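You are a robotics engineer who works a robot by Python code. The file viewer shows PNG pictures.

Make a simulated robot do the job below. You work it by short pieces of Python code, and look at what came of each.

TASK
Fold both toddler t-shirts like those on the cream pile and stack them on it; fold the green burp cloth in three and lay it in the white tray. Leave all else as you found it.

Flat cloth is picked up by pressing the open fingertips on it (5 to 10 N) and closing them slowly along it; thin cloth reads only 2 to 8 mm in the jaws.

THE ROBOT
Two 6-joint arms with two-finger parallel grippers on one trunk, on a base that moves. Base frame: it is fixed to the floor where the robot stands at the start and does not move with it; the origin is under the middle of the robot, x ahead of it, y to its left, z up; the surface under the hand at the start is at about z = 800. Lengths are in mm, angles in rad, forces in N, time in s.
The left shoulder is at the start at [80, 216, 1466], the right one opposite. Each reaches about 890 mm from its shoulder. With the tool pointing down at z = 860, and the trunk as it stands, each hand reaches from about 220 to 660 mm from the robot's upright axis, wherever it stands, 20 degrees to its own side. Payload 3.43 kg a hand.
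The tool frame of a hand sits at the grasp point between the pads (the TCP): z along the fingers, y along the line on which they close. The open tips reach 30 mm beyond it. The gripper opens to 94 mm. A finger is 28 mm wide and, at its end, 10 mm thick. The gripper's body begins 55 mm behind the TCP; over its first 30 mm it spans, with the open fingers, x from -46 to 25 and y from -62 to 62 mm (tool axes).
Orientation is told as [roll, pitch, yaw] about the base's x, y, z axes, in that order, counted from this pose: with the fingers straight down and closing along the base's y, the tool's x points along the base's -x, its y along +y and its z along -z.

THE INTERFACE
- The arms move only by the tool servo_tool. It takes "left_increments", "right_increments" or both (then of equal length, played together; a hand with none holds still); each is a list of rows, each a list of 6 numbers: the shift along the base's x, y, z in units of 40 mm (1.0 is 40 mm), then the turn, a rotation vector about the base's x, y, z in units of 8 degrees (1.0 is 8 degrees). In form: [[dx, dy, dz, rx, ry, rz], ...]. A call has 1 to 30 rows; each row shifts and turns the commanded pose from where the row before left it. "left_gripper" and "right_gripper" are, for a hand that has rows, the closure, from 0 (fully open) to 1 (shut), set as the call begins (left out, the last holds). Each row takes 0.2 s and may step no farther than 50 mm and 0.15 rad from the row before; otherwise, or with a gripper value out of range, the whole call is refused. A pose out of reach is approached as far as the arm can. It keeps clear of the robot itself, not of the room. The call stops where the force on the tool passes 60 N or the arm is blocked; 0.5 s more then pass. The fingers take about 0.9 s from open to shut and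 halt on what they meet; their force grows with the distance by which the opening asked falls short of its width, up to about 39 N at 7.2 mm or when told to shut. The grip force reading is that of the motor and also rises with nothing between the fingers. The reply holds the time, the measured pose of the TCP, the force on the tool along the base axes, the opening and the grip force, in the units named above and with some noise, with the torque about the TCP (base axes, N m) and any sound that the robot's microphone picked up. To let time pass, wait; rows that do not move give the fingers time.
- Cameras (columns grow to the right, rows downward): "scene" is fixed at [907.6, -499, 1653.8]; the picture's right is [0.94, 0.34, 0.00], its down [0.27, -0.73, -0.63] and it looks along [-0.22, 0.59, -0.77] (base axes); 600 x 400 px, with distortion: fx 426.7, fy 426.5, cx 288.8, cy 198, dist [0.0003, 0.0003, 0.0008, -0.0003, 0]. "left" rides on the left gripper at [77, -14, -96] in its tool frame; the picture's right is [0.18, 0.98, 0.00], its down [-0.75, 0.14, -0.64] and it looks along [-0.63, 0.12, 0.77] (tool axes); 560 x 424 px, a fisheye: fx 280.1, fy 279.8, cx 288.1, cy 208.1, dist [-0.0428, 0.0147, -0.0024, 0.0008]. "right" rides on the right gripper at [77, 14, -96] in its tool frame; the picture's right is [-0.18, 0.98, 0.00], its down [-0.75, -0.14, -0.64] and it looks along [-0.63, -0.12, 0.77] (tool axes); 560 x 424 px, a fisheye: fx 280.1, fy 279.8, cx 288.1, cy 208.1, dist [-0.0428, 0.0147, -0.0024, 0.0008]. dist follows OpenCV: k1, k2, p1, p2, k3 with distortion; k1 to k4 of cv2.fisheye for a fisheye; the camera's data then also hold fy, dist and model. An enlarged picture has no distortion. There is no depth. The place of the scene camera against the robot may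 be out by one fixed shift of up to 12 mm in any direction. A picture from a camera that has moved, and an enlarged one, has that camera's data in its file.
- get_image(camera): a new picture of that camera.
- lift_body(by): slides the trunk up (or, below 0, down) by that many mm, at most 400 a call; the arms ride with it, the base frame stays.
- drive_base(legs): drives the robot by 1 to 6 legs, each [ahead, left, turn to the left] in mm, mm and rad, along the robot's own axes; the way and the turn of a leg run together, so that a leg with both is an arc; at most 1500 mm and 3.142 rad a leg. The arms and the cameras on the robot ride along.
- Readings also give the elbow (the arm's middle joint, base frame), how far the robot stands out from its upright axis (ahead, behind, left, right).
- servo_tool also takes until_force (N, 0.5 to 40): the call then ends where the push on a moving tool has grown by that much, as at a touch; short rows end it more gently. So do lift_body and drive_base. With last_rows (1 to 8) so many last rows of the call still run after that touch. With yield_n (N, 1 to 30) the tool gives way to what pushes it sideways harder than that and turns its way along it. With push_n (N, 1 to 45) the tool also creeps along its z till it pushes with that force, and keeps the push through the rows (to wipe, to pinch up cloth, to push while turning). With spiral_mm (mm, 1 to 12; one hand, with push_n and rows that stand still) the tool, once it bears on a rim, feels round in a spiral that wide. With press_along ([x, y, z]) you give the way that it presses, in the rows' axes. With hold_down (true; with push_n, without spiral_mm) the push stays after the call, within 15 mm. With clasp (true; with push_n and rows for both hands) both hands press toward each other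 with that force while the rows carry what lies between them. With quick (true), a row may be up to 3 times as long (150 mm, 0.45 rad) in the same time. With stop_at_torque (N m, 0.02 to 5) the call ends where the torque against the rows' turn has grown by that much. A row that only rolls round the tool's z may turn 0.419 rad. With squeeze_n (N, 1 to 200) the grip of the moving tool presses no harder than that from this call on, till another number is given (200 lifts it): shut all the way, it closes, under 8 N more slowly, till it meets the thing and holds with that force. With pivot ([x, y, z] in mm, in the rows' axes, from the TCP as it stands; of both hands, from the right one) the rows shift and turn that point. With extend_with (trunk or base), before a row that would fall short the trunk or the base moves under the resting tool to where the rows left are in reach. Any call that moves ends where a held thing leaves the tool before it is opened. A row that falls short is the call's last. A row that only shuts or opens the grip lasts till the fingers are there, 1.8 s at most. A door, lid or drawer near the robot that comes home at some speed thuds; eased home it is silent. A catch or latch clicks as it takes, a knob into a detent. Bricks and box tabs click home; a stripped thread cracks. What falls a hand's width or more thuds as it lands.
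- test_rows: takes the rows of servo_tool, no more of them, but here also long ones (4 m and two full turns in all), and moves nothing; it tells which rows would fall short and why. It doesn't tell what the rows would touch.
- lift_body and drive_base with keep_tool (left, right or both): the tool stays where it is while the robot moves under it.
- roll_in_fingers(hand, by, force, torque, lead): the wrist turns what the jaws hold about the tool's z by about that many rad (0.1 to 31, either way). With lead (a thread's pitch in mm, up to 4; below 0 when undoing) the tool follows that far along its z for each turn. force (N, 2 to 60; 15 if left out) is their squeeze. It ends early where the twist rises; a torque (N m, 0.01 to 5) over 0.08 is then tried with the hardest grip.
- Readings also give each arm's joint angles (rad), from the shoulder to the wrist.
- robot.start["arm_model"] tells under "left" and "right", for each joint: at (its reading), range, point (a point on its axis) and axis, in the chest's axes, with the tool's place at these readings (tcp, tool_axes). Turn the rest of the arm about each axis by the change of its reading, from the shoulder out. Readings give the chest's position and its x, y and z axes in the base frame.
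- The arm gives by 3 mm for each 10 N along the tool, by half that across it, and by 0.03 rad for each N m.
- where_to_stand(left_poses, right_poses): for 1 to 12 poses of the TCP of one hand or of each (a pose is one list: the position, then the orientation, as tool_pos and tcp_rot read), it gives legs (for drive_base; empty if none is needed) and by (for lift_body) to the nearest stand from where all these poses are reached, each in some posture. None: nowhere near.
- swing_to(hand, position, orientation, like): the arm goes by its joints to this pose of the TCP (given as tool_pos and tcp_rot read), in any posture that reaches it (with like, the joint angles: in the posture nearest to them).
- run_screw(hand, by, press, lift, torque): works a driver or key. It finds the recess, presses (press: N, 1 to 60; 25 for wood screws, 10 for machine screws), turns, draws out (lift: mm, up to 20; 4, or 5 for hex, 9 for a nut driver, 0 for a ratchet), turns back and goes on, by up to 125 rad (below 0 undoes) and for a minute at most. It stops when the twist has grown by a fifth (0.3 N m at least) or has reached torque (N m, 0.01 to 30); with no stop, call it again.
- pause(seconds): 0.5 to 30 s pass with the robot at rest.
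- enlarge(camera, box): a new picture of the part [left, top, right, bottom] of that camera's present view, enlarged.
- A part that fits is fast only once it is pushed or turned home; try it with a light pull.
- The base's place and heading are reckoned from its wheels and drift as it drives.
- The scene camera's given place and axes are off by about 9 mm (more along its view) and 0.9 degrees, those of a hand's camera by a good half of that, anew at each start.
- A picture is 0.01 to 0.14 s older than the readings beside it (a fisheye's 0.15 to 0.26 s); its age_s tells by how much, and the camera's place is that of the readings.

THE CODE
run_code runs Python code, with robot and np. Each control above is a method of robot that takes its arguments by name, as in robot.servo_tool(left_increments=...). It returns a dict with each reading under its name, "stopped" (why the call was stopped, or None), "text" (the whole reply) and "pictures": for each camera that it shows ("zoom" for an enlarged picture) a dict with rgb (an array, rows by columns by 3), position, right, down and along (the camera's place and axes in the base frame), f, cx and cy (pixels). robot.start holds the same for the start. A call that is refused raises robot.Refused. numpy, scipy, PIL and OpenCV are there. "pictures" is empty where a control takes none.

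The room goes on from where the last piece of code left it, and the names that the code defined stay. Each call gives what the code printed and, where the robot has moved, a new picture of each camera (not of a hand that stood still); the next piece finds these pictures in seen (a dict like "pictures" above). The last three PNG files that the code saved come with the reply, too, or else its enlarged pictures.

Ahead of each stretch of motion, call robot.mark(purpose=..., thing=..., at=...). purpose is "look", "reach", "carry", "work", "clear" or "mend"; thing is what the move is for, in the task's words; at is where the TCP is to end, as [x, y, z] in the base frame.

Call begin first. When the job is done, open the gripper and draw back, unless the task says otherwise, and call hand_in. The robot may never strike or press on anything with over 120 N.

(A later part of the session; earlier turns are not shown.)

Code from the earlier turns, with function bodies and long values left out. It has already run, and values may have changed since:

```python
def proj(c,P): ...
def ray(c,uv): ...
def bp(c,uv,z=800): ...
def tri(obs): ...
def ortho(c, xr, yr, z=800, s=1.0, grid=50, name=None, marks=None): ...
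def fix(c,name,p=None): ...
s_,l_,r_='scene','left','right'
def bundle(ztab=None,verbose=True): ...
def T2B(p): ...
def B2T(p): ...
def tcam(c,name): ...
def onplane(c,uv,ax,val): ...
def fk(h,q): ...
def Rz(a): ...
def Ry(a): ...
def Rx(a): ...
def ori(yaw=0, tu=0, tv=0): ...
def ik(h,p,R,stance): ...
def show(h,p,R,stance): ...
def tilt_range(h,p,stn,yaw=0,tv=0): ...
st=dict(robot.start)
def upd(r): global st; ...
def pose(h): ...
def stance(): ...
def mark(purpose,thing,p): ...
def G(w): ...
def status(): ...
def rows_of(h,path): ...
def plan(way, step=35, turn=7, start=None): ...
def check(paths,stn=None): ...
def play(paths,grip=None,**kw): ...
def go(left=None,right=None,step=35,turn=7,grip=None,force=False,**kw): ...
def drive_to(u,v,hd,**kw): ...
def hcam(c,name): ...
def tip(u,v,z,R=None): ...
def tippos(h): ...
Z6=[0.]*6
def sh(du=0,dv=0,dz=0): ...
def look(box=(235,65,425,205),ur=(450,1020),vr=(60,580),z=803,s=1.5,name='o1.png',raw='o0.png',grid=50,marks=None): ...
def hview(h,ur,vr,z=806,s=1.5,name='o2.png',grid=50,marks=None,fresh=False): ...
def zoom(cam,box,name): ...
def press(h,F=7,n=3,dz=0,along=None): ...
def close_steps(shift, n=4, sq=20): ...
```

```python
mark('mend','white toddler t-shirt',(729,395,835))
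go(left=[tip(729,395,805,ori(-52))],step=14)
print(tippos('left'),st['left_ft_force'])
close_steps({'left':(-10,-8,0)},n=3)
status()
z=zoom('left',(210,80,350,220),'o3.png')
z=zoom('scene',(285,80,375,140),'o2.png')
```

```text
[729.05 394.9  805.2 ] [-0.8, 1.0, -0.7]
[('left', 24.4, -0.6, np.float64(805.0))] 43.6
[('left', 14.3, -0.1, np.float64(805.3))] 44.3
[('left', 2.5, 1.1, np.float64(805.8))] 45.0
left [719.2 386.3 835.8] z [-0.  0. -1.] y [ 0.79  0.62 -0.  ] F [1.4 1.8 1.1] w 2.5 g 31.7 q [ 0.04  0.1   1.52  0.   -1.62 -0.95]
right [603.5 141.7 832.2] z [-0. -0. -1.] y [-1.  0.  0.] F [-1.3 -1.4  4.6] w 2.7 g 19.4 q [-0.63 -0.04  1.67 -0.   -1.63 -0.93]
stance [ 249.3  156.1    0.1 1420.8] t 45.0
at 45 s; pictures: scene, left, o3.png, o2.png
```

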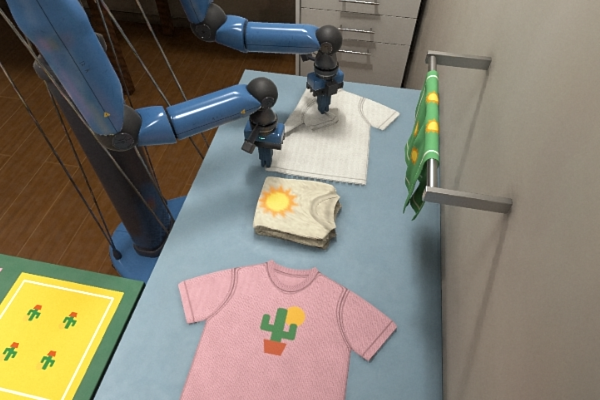

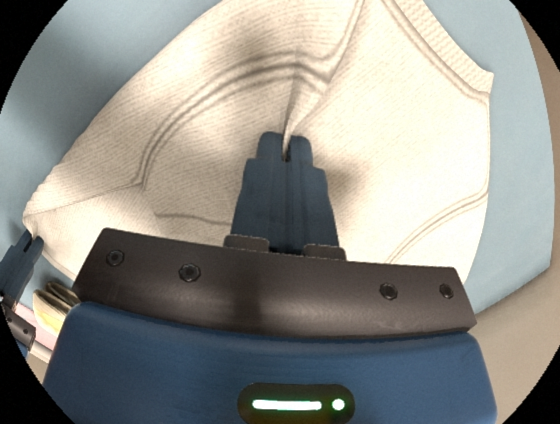

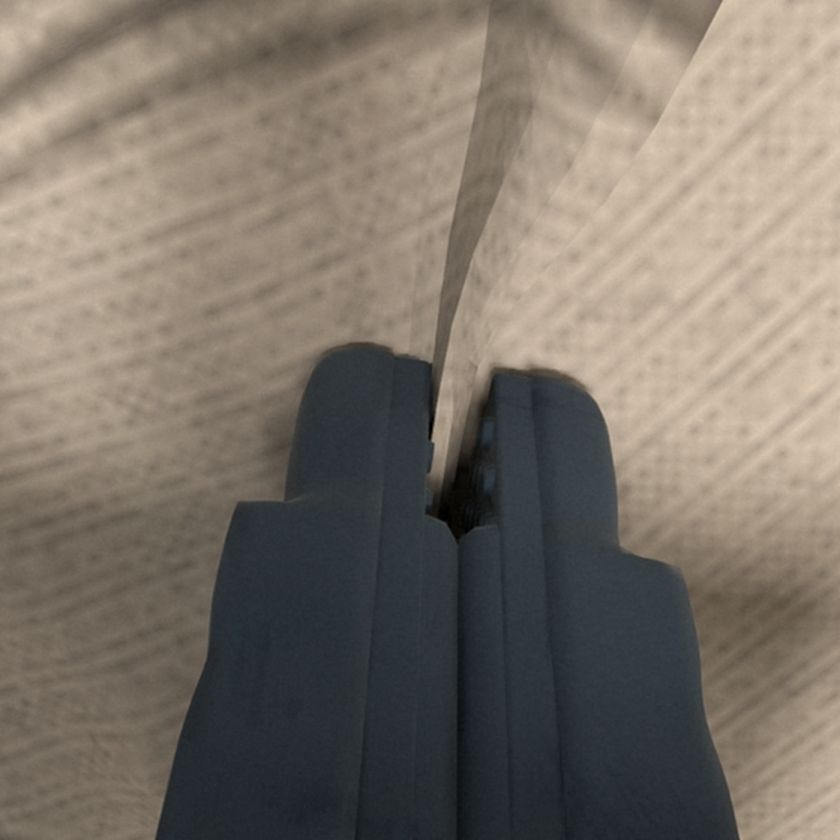

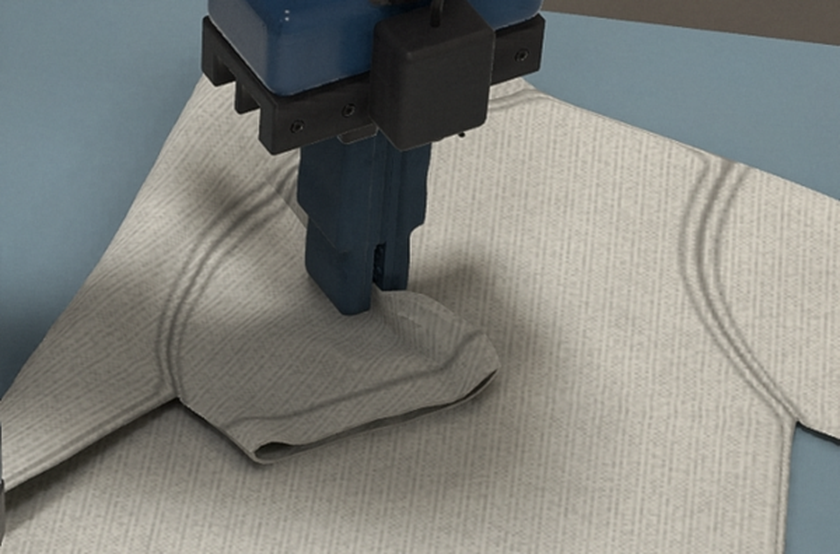

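```python
mark('mend','white toddler t-shirt',(625,432,880))
go(left=[tip(700,405,828,ori(-42,10)),tip(665,425,845,ori(-28,22)),tip(632,432,858,ori(-20,32))],
   right=[tip(604,141,810,ori(90)),tip(610,141,824,ori(91)),tip(625,140,837,ori(92,-5))],step=16,turn=6)
status()
c=look()
```

```text
left [616.2 432.1 883.5] z [ 0.53  0.   -0.85] y [0.29 0.94 0.18] F [ 2.   0.5 -1.5] w 2.7 g 19.6 q [ 0.33 -0.47  2.08  0.19 -1.09 -0.72]
right [628.4 139.  866.5] z [-0.08  0.   -1.  ] y [-1.   -0.03  0.08] F [-0.8  0.1 -0.3] w 2.7 g 19.7 q [-0.56  0.04  1.68  0.05 -1.79 -1.03]
stance [ 250.   156.3    0.1 1420.7] t 47.5
at 48 s; pictures: scene, right, left, o0.png, o1.png
```

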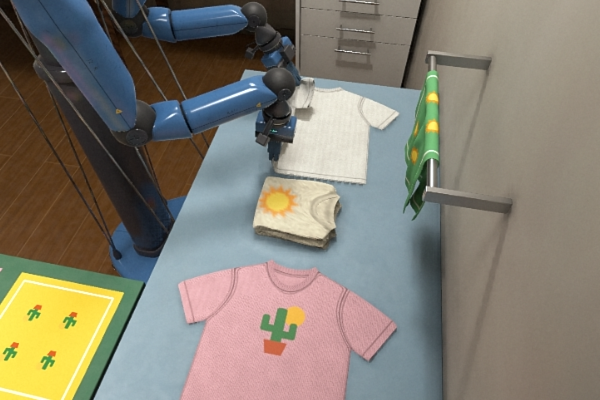

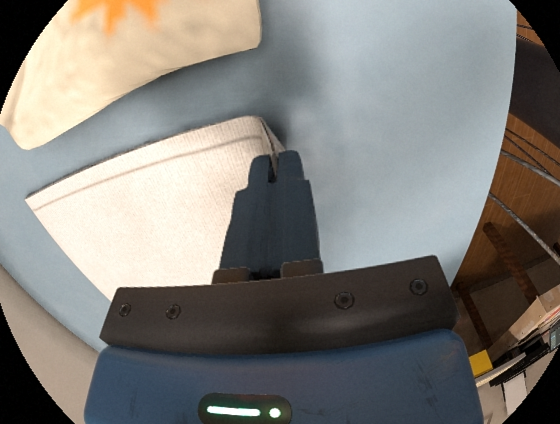

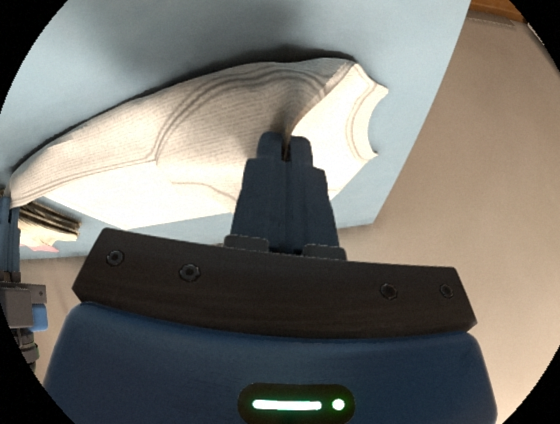

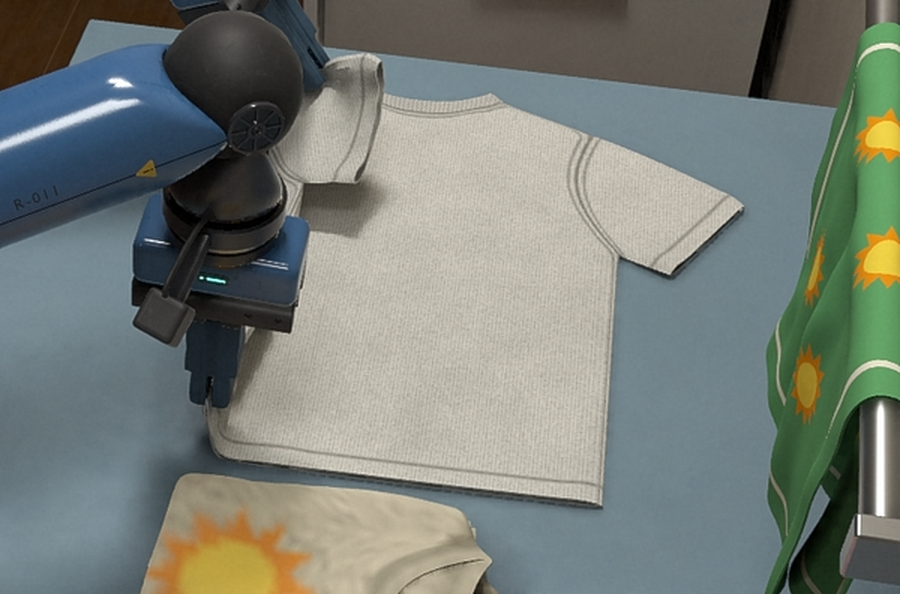

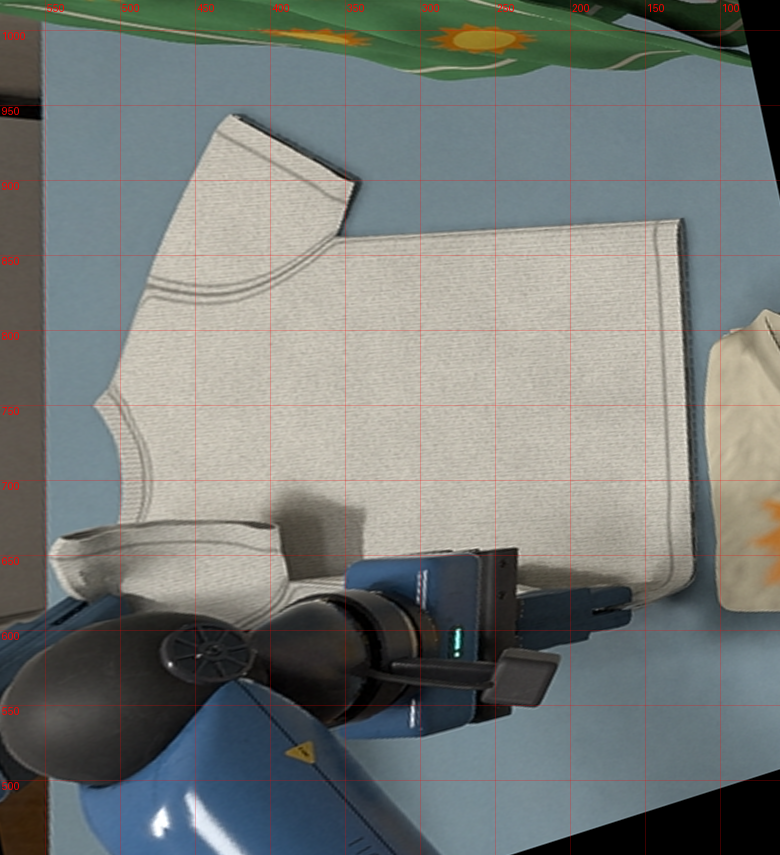

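```python
mark('work','white toddler t-shirt',(697,432,842))
go(left=[tip(655,432,850,ori(-20,25)),tip(682,432,832,ori(-20,14)),tip(696,432,812,ori(-20,4))],
   right=[tip(645,141,840,ori(93,-15)),tip(668,142,831,ori(94,-26)),tip(680,143,815,ori(94,-35))],step=16,turn=6)
status()
cl=hview('left',(580,900),(100,560),z=806,s=2,name='o1.png',grid=25)
z=zoom('scene',(270,140,336,184),'o3.png')
```

```text
left [694.  433.  840.3] z [ 0.08 -0.   -1.  ] y [0.35 0.94 0.02] F [ 0.1 -0.4 -1. ] w 2.7 g 19.6 q [ 0.17 -0.01  1.65  0.02 -1.57 -0.53]
right [696.7 143.2 839.2] z [-0.57  0.   -0.82] y [-0.82 -0.07  0.57] F [-0.6  1.3  0.3] w 2.7 g 20.0 q [-0.39  0.6   0.66  0.23 -1.82 -1.26]
stance [ 249.7  156.2    0.1 1420.7] t 49.9
at 50 s; pictures: scene, right, left, o1.png, o3.png
```

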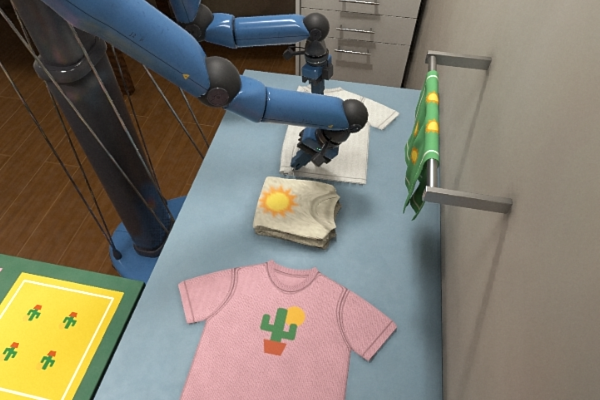

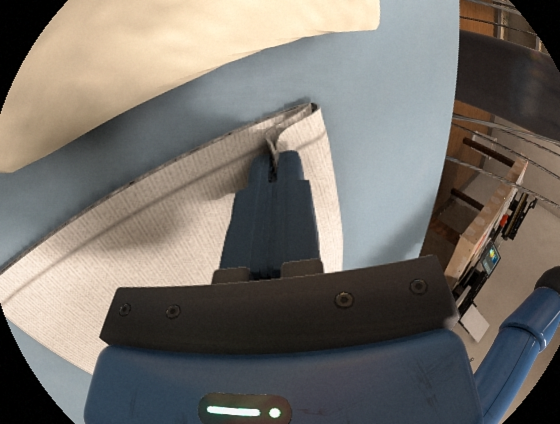

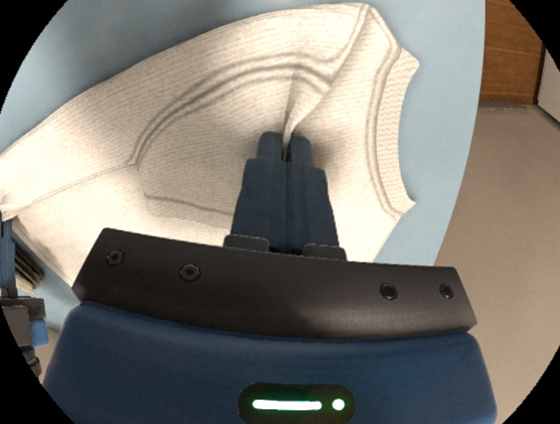

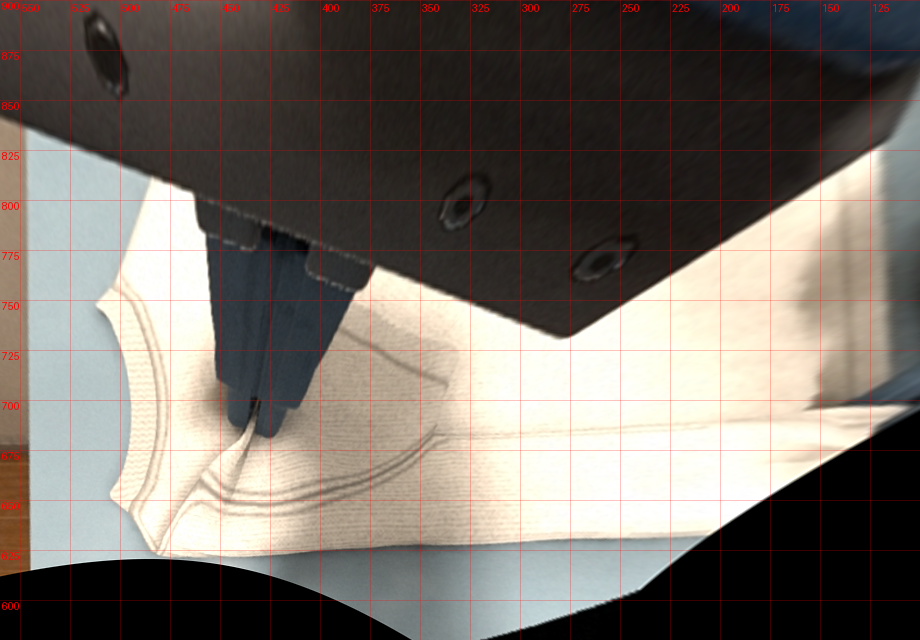

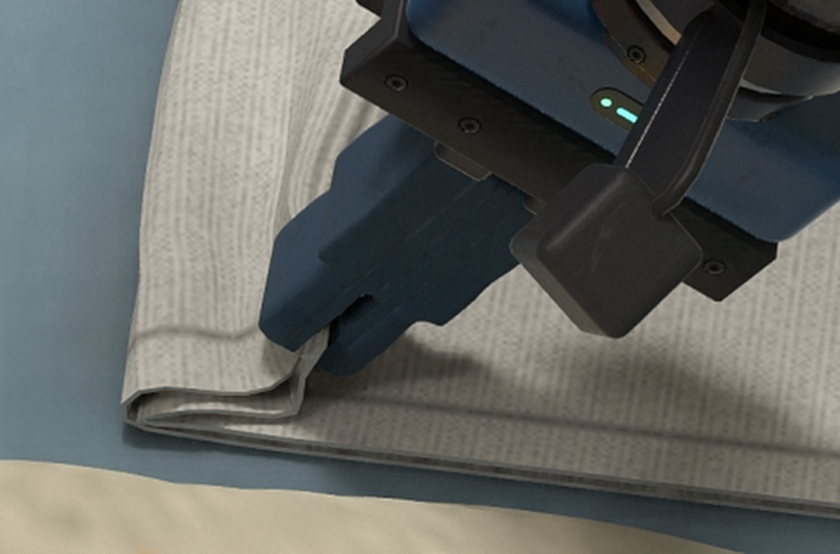

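```python
mark('clear','white toddler t-shirt',(760,430,880))
go(left=[tip(697,434,812,ori(-20,4)),tip(702,446,814,ori(-20,4))],right=[tip(684,143,816,ori(94,-35)),tip(704,144,819,ori(94,-30))],grip={'left':18,'right':14},step=6)
mark('reach','white toddler t-shirt',(925,409,832))
go(left=[tip(730,445,850,ori(-35,4)),tip(820,425,862,ori(-85,0))],right=[tip(735,144,850,ori(94,-18)),tip(790,144,858,ori(93,0))],step=30,turn=8)
upd(robot.lift_body(by=-40))
status()
for H in (1330,1350,1380):
    stn=(249.7,156,0,H)
    show('left',*tip(925,409,802,ori(-119)),stn); show('right',*tip(865,144,802,ori(93)),stn); show('left',*tip(790,409,910,ori(-87,18)),stn)
c=look()
```

```text
left [819.6 424.4 852.5] z [-0.  0. -1.] y [ 1.    0.08 -0.  ] F [-1.3 -0.2  0.4] w 17.6 g 0.0 q [ 0.11  0.4   1.28 -0.   -1.68 -1.59]
right [790.3 144.6 848.7] z [-0.  0. -1.] y [-1.   -0.06  0.  ] F [ 0.9 -1.9  0.1] w 13.6 g 0.0 q [-0.41  0.43  1.22  0.   -1.65 -1.21]
stance [ 249.6  156.3    0.1 1380. ] t 55.1
l [925. 409. 832.] d=665 [ 0.06  0.79  0.69  0.   -1.48 -2.14] el [ 612.  389. 1102.] []
r [865. 144. 832.] d=644 [-0.36  0.67  0.91 -0.   -1.58  1.26] el [ 568.   31. 1070.] []
l [781. 409. 939.] d=437 [ 0.1   0.2   1.98  0.03 -1.87 -1.6 ] el [437. 382. 982.] []
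l [925. 409. 832.] d=674 [ 0.06  0.83  0.56  0.   -1.39 -2.14] el [ 620.  390. 1131.] []
r [865. 144. 832.] d=653 [-0.36  0.69  0.82  0.   -1.51  1.26] el [ 571.   32. 1093.] []
l [781. 409. 939.] d=446 [ 0.1   0.17  1.94  0.03 -1.81 -1.6 ] el [ 428.  381. 1000.] []
l [925. 409. 832.] d=688 [ 0.06  0.95  0.22  0.   -1.17 -2.14] el [ 645.  391. 1199.] ['far']
r [865. 144. 832.] d=668 [-0.36  0.73  0.65 -0.   -1.38  1.26] el [ 580.   36. 1134.] []
l [781. 409. 939.] d=461 [ 0.1   0.14  1.88  0.03 -1.71 -1.61] el [ 417.  380. 1027.] []
at 55 s; pictures: scene, right, left, o0.png, o1.png
```

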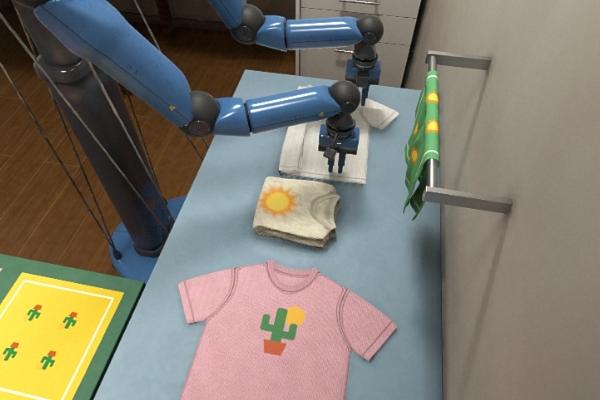

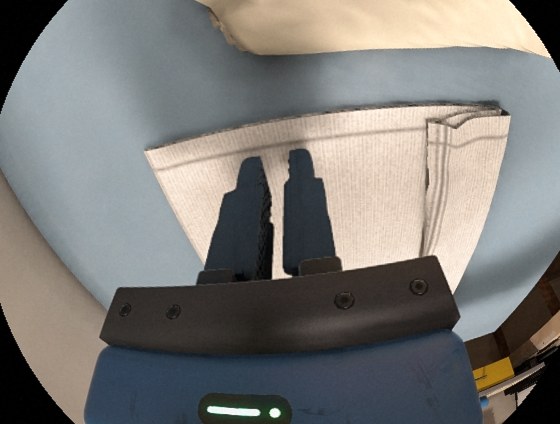

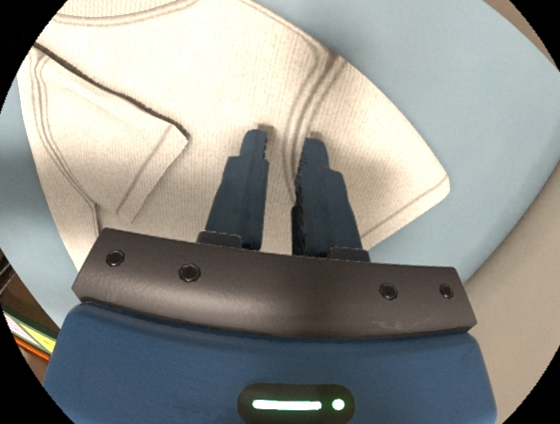

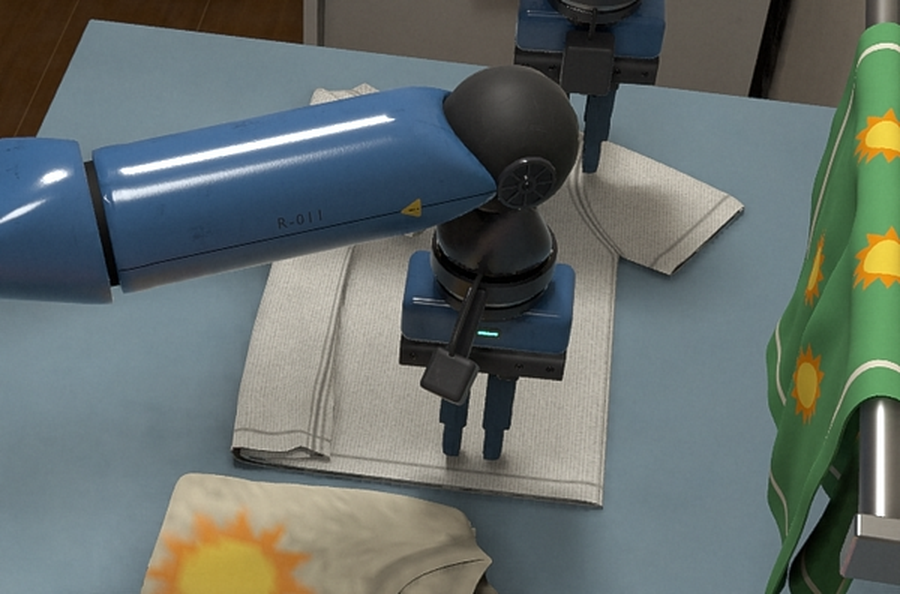

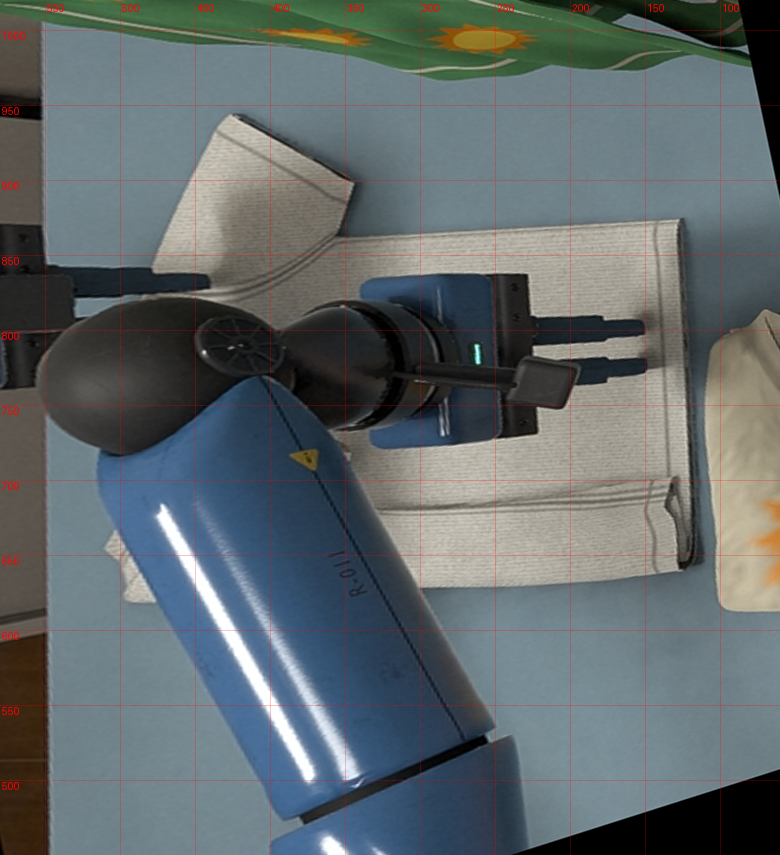

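```python
cl=hcam(seen['left'],l_); cr=hcam(seen['right'],r_)
print(bp(cl,(450,189),806),bp(cl,(368,249),804),bp(cr,(145,151),803))
upd(robot.lift_body(by=-42,keep_tool='both'))
go(left=[tip(905,412,822,ori(-114)),tip(926,409,808,ori(-119))],right=[tip(855,144,819,ori(93)),tip(865,144,807,ori(93))],grip={'left':34,'right':34},step=28,turn=8)
status()
z=zoom('left',(190,60,390,260),'o3.png')
```

```text
[941.92 426.16 806.  ] [907.83 351.69 804.  ] [872.64 127.4  803.  ]
left [925.3 409.3 837.7] z [ 0. -0. -1.] y [ 0.87 -0.49  0.  ] F [ 0.  -1.2 -1. ] w 33.6 g 0.1 q [ 0.06  0.79  0.68  0.   -1.47 -2.14]
right [863.8 143.4 836.5] z [-0.  0. -1.] y [-1.   -0.06  0.  ] F [ 0.7 -0.3 -0.6] w 33.6 g 0.1 q [-0.36  0.67  0.9   0.   -1.57 -1.27]
stance [ 249.2  156.3    0.1 1338.7] t 57.9
at 58 s; pictures: scene, right, left, o3.png
```

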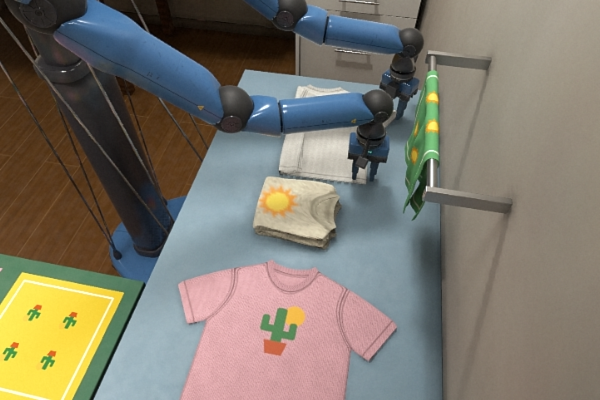

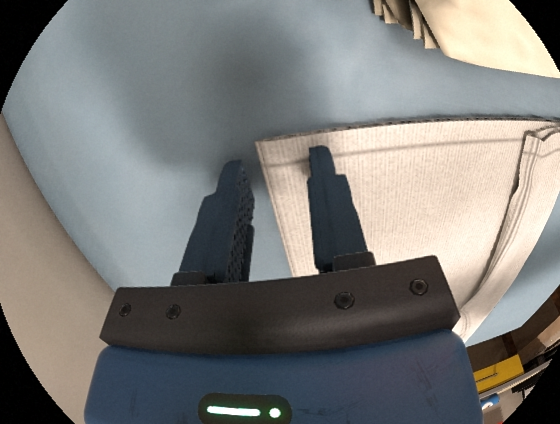

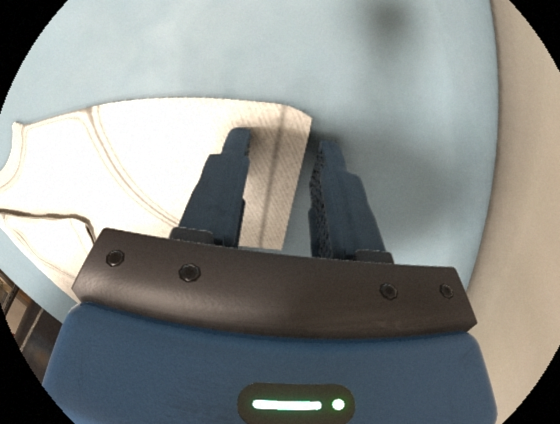

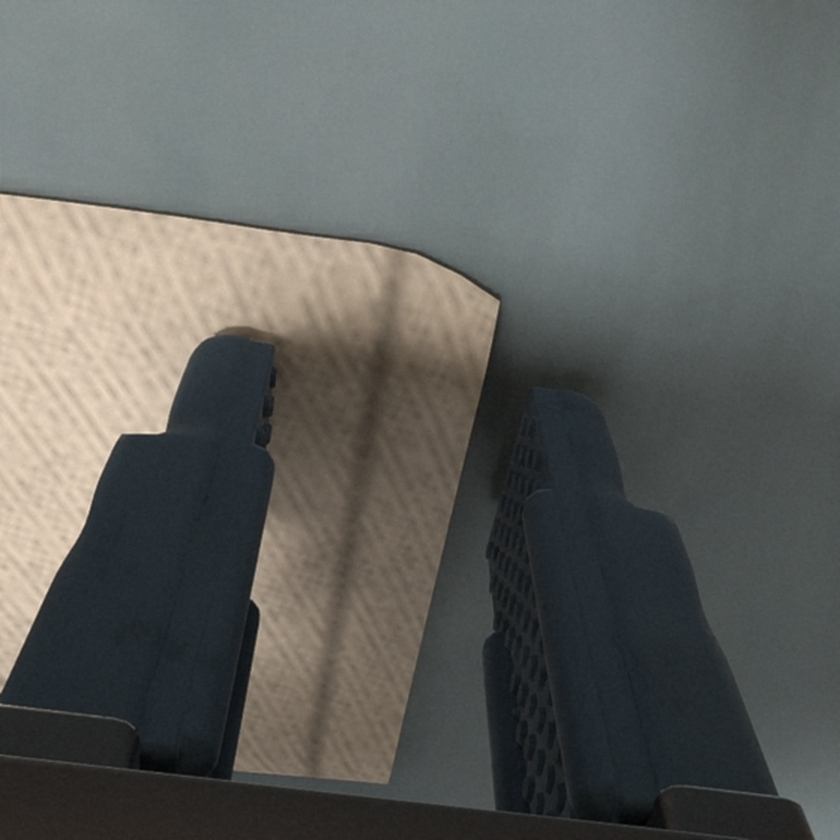

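```python
def press2(shift,F=7,n=4):
    a={h+'_increments':[sh(*s)]+[Z6]*(n-1) for h,s in shift.items()}
    upd(robot.servo_tool(**a,push_n=F))
    print('press',[(h,st[h+'_ft_force'][2],round(float(tippos(h)[2]),1)) for h in shift])
    for h in shift:
        if st[h+'_ft_force'][2]<4:
            press(h,F,3); print(' again',h,st[h+'_ft_force'][2],tippos(h))
press2({'left':(2,4,-6),'right':(0,0,-6)})
close_steps({'left':(-11.5,6.5,0),'right':(-13,-0.7,0)})
status()
z=zoom('left',(210,80,350,220),'o3.png')
z=zoom('right',(210,100,350,220),'o2.png')
```

```text
press [('left', 7.4, 801.5), ('right', 7.5, 801.6)]
[('left', 25.5, 6.9, np.float64(801.5)), ('right', 25.6, 7.1, np.float64(801.7))] 60.0
[('left', 17.6, 6.1, np.float64(801.5)), ('right', 17.6, 8.0, np.float64(801.7))] 60.8
[('left', 9.2, 6.4, np.float64(801.5)), ('right', 10.2, 8.3, np.float64(801.6))] 62.0
[('left', 4.3, 6.1, np.float64(801.4)), ('right', 4.1, 7.6, np.float64(801.7))] 63.6
left [915.8 419.6 831.4] z [ 0.  0. -1.] y [ 0.88 -0.48  0.  ] F [ 0.5 -1.2  6.1] w 4.3 g 19.7 q [ 0.08  0.76  0.72  0.   -1.48 -2.15]
right [851.7 142.6 831.7] z [ 0.  0. -1.] y [-1.   -0.06 -0.  ] F [-0.   0.4  7.6] w 4.1 g 30.1 q [-0.37  0.62  0.96  0.   -1.59 -1.26]
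stance [ 247.8  156.     0.1 1338.7] t 63.6
at 64 s; pictures: scene, right, left, o3.png, o2.png
```

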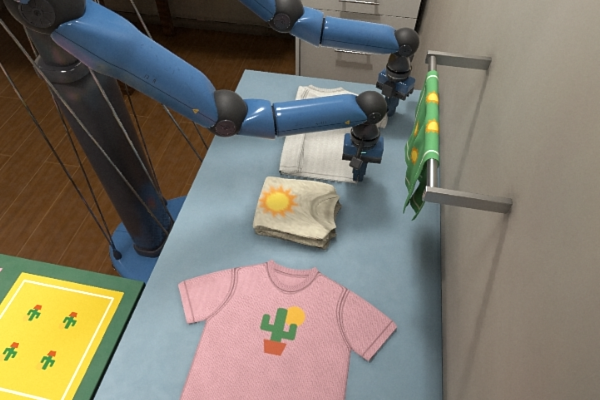

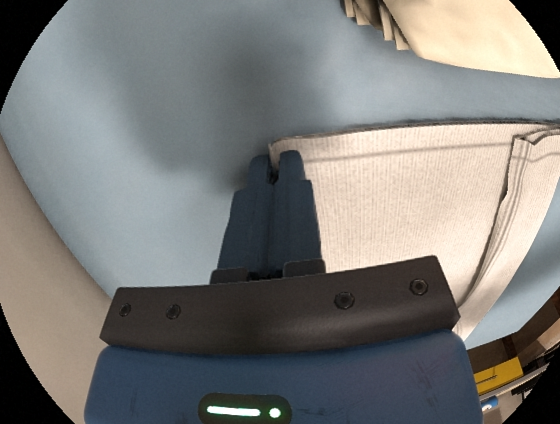

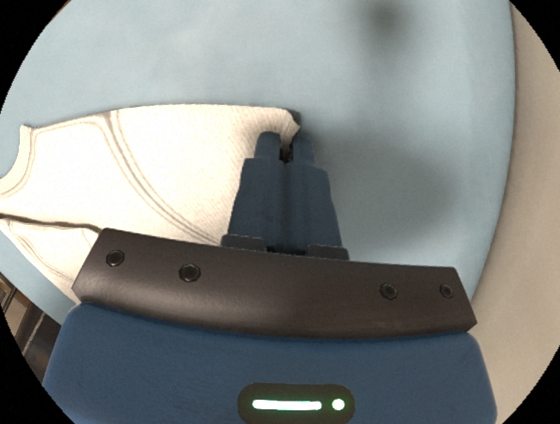

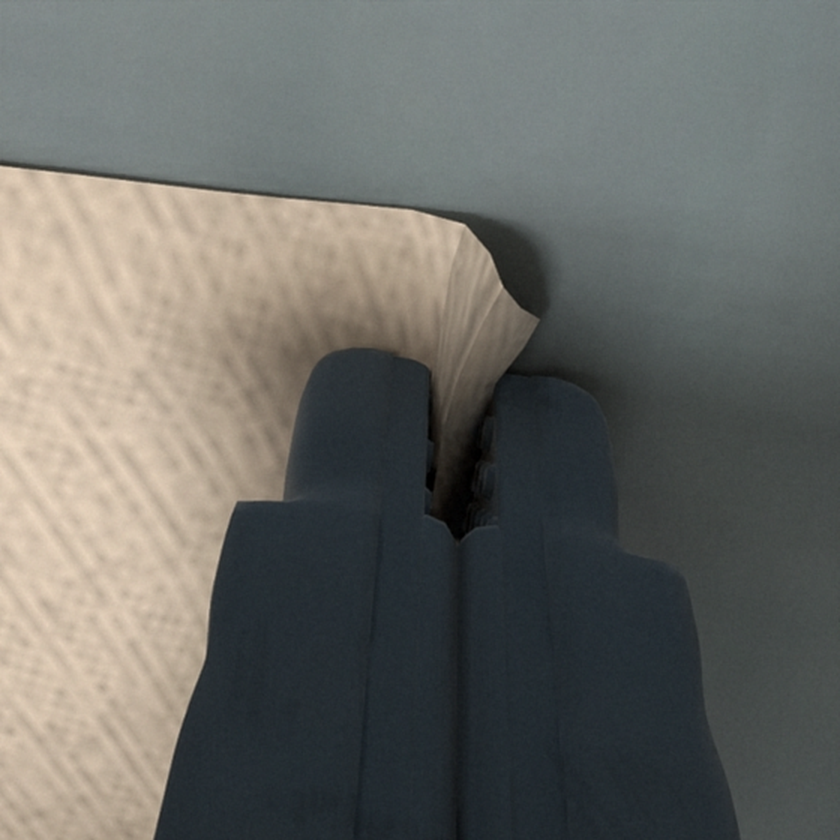

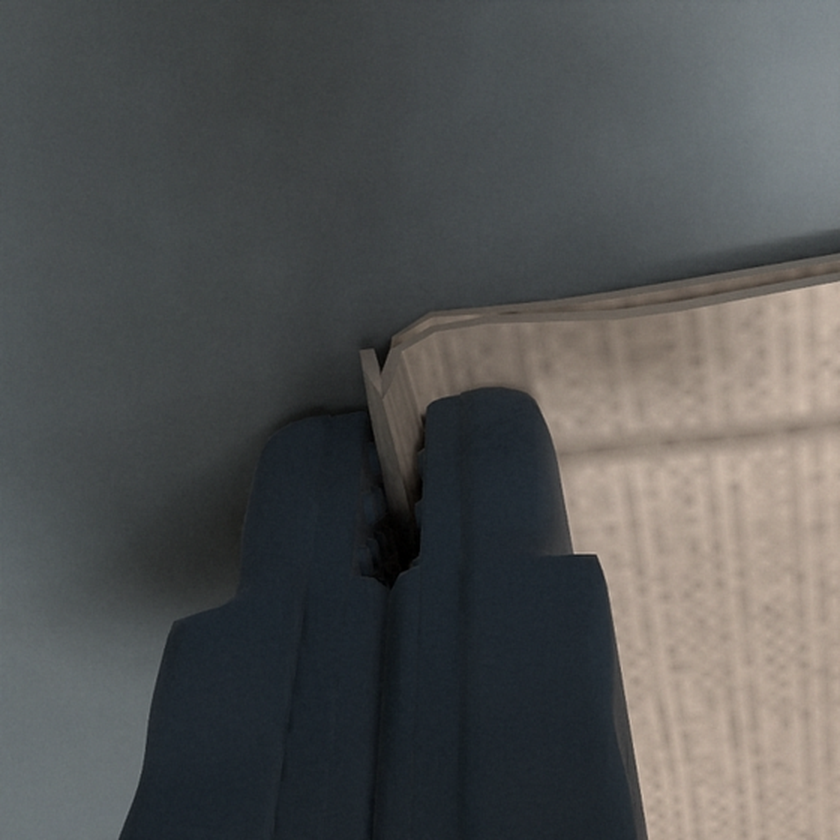

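```python
def arc(p0,p1,hgt,o0,o1,n=6,ease=1.0):
    p0=np.array(p0,float);p1=np.array(p1,float);o0=np.array(o0,float);o1=np.array(o1,float);out=[]
    for i in range(1,n+1):
        a=np.pi*i/n; s=0.7*(1-np.cos(a))/2+0.3*i/n
        p=p0+(p1-p0)*s; p[2]+=hgt*np.sin(a)
        o=o0+(o1-o0)*(i/n)**ease; o[0]=o0[0]+(o1[0]-o0[0])*s
        out.append(tip(*p,ori(*o)))
    return out
mark('work','white toddler t-shirt',(640,393,845))
go(left=arc(tippos('left'),(659,405,823),85,(-119,0,0),(-56,38,25)),right=arc(tippos('right'),(754,138,816),33,(93,0,0),(93,48,0)),step=24,turn=6)
status(); c=look()
```

```text
left [640.7 392.8 840.4] z [ 0.6   0.39 -0.7 ] y [0.58 0.39 0.71] F [ 0.3 -1.  -0.6] w 3.9 g 18.1 q [-0.3  -0.44  2.09 -0.64 -1.16 -0.57]
right [730.8 138.7 831.9] z [ 0.74 -0.   -0.67] y [-0.67 -0.04 -0.74] F [ 0.7 -3.8  5.6] w 4.1 g 19.7 q [-0.67 -0.1   1.78 -0.56 -1.04 -0.81]
stance [ 249.5  156.3    0.1 1338.7] t 67.1
at 67 s; pictures: scene, right, left, o0.png, o1.png
```

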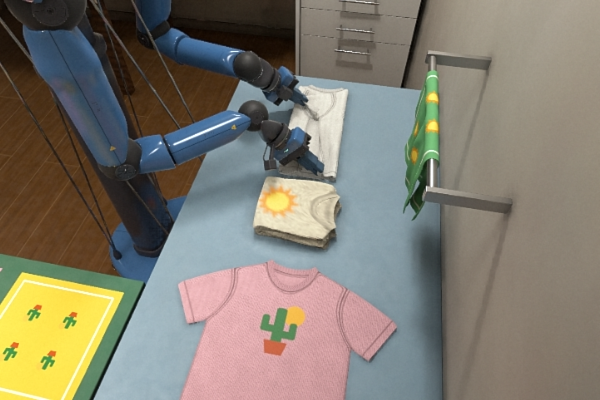

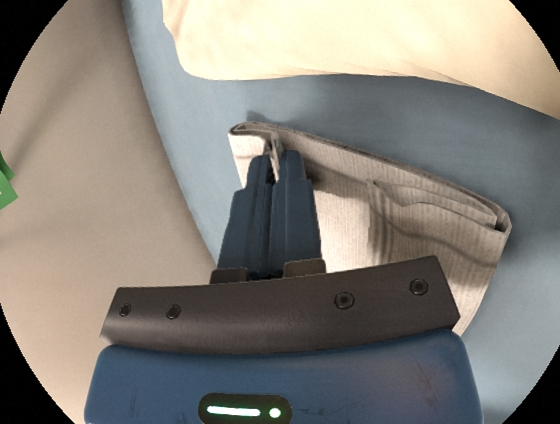

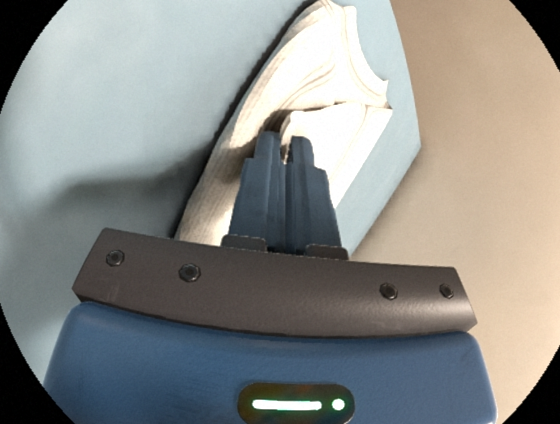

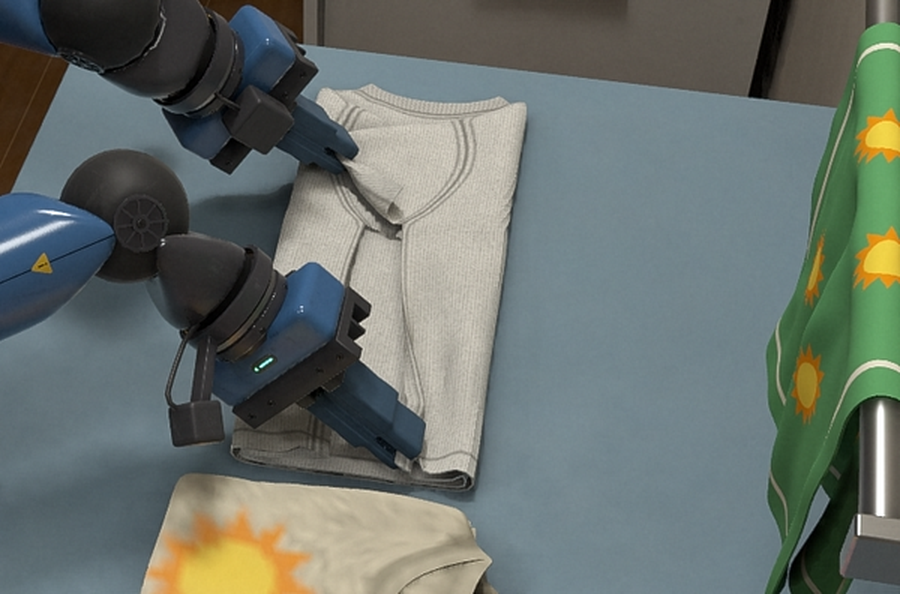

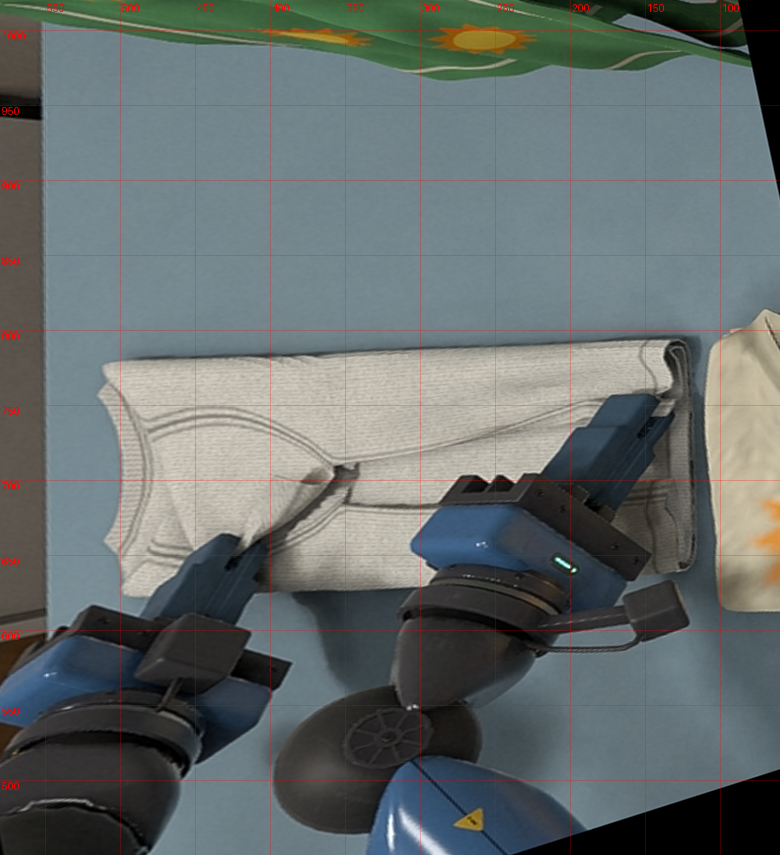

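```python
mark('clear','white toddler t-shirt',(600,380,890))
go(left=[tip(657,403,826,ori(-56,38,25)),tip(640,390,826,ori(-56,34,22)),tip(622,380,832,ori(-56,28,18))],
   right=[tip(752,139,820,ori(93,46)),tip(738,139,819,ori(93,40)),tip(720,139,822,ori(93,32))],grip={'left':15,'right':15},step=9,turn=6)
go(left=[tip(600,420,870,ori(-75,10,5))],right=[tip(670,160,870,ori(93,10))],step=25,turn=7)
status(); c=look(box=(258,75,378,195))
```

```text
left [594.5 417.  899.6] z [ 0.17  0.09 -0.98] y [0.95 0.25 0.19] F [ 0.1 -1.5 -3.6] w 14.8 g 0.0 q [ 0.12 -0.28  2.35 -0.07 -1.89 -1.46]
right [664.2 159.3 899.6] z [ 0.18  0.   -0.98] y [-0.98 -0.05 -0.18] F [ 0.4 -1.3  0.5] w 15.1 g 0.0 q [-0.63  0.1   1.97 -0.11 -1.92 -1.03]
stance [ 249.4  156.     0.1 1338.7] t 71.0
at 71 s; pictures: scene, right, left, o0.png, o1.png
```

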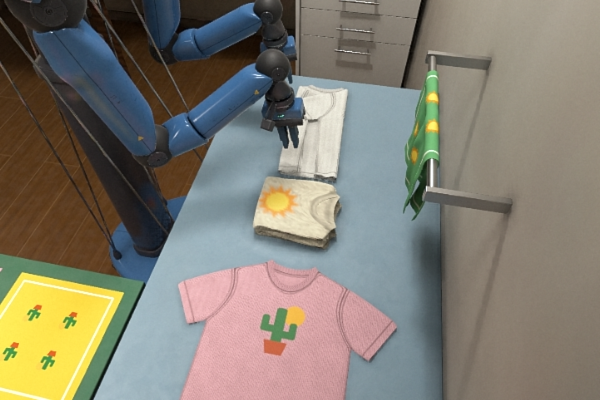

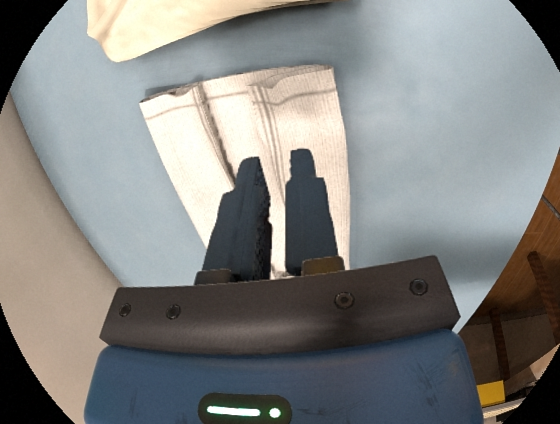

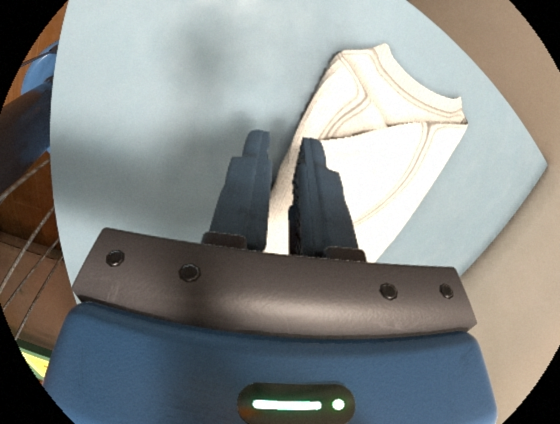

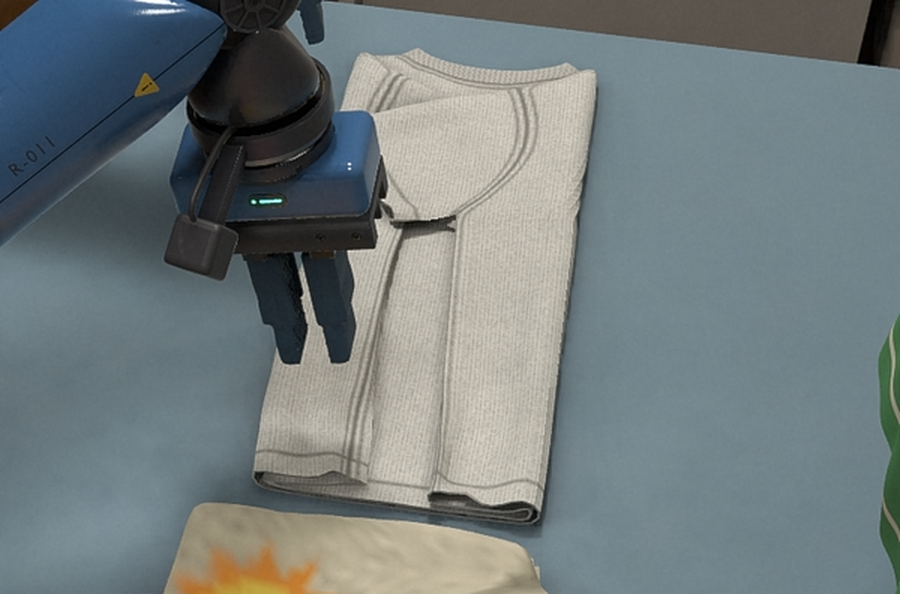

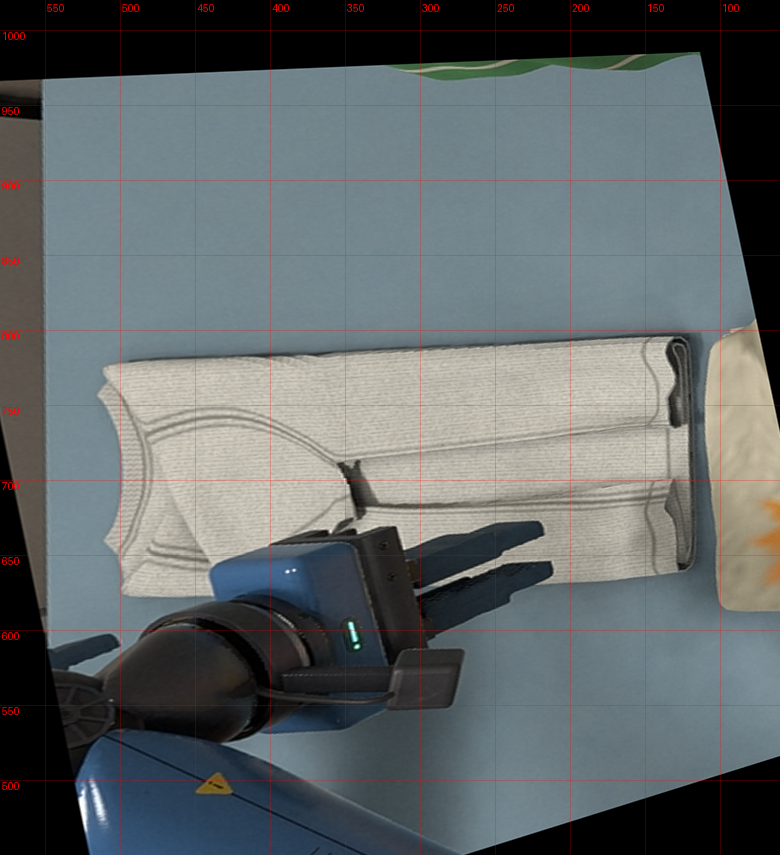

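```python
mark('reach','white toddler t-shirt',(704,435,838))
go(left=[tip(680,432,850,ori(-85,3)),tip(704,435,814,ori(-87.2))],right=[tip(708,172,842,ori(92.8,2)),tip(716.5,175,811,ori(92.8))],grip={'left':80,'right':80},step=28)
a={h+'_increments':[sh(0,0,-4)]+[Z6]*3 for h in ('left','right')}
upd(robot.servo_tool(**a,push_n=5)); status()
C0=np.array([710,310,0.]); C1=np.array([695,225,0.])
P0={h:pose(h) for h in ('left','right')}
def turnpose(h,s,ang=87.2):
    Q=Rz(ang*s); C=C0+(C1-C0)*s**2.2
    return (C+Q@(P0[h][0]-C0),Q@P0[h][1])
N=20
paths={h:[turnpose(h,i/N) for i in range(1,N+1)] for h in P0}
print(check(paths))
print([ (C0+(C1-C0)*(i/N)**2.2+Rz(87.2*i/N)@(np.array([641,122,0])-C0)).round()[:2] for i in range(0,N+1,2)])
mark('work','white toddler t-shirt',paths['left'][-1][0])
play({h:p[:5] for h,p in paths.items()},push_n=5)
status(); c=look()
```

```text
left [704.2 435.7 835.6] z [-0.  0. -1.] y [ 1.    0.05 -0.  ] F [-0.2 -0.6  3.8] w 79.8 g 0.3 q [ 0.17  0.08  1.79 -0.   -1.88 -1.69]
right [716.8 175.4 834.7] z [ 0. -0. -1.] y [-1.   -0.05 -0.  ] F [ 0.9 -1.2  3.4] w 79.7 g 0.1 q [-0.55  0.28  1.53 -0.01 -1.81 -1.08]
stance [ 249.4  156.1    0.1 1338.8] t 73.6
[]
[array([641., 122.]), array([670., 113.]), array([700., 107.]), array([730., 105.]), array([759., 105.]), array([786., 108.]), array([812., 113.]), array([834., 120.]), array([853., 128.]), array([869., 137.]), array([879., 147.])]
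left [657.8 420.5 835.2] z [ 0.  0. -1.] y [0.91 0.42 0.  ] F [3.2 2.8 5.6] w 79.7 g 0.0 q [ 0.15 -0.05  1.94 -0.   -1.89 -1.29]
right [765.1 183.6 834.3] z [-0. -0. -1.] y [-0.91 -0.41  0.  ] F [-1.6 -3.   5.3] w 79.7 g 0.0 q [-0.51  0.41  1.32 -0.   -1.74 -1.49]
stance [ 248.9  156.1    0.1 1338.7] t 75.1
at 75 s; pictures: scene, right, left, o0.png, o1.png
```

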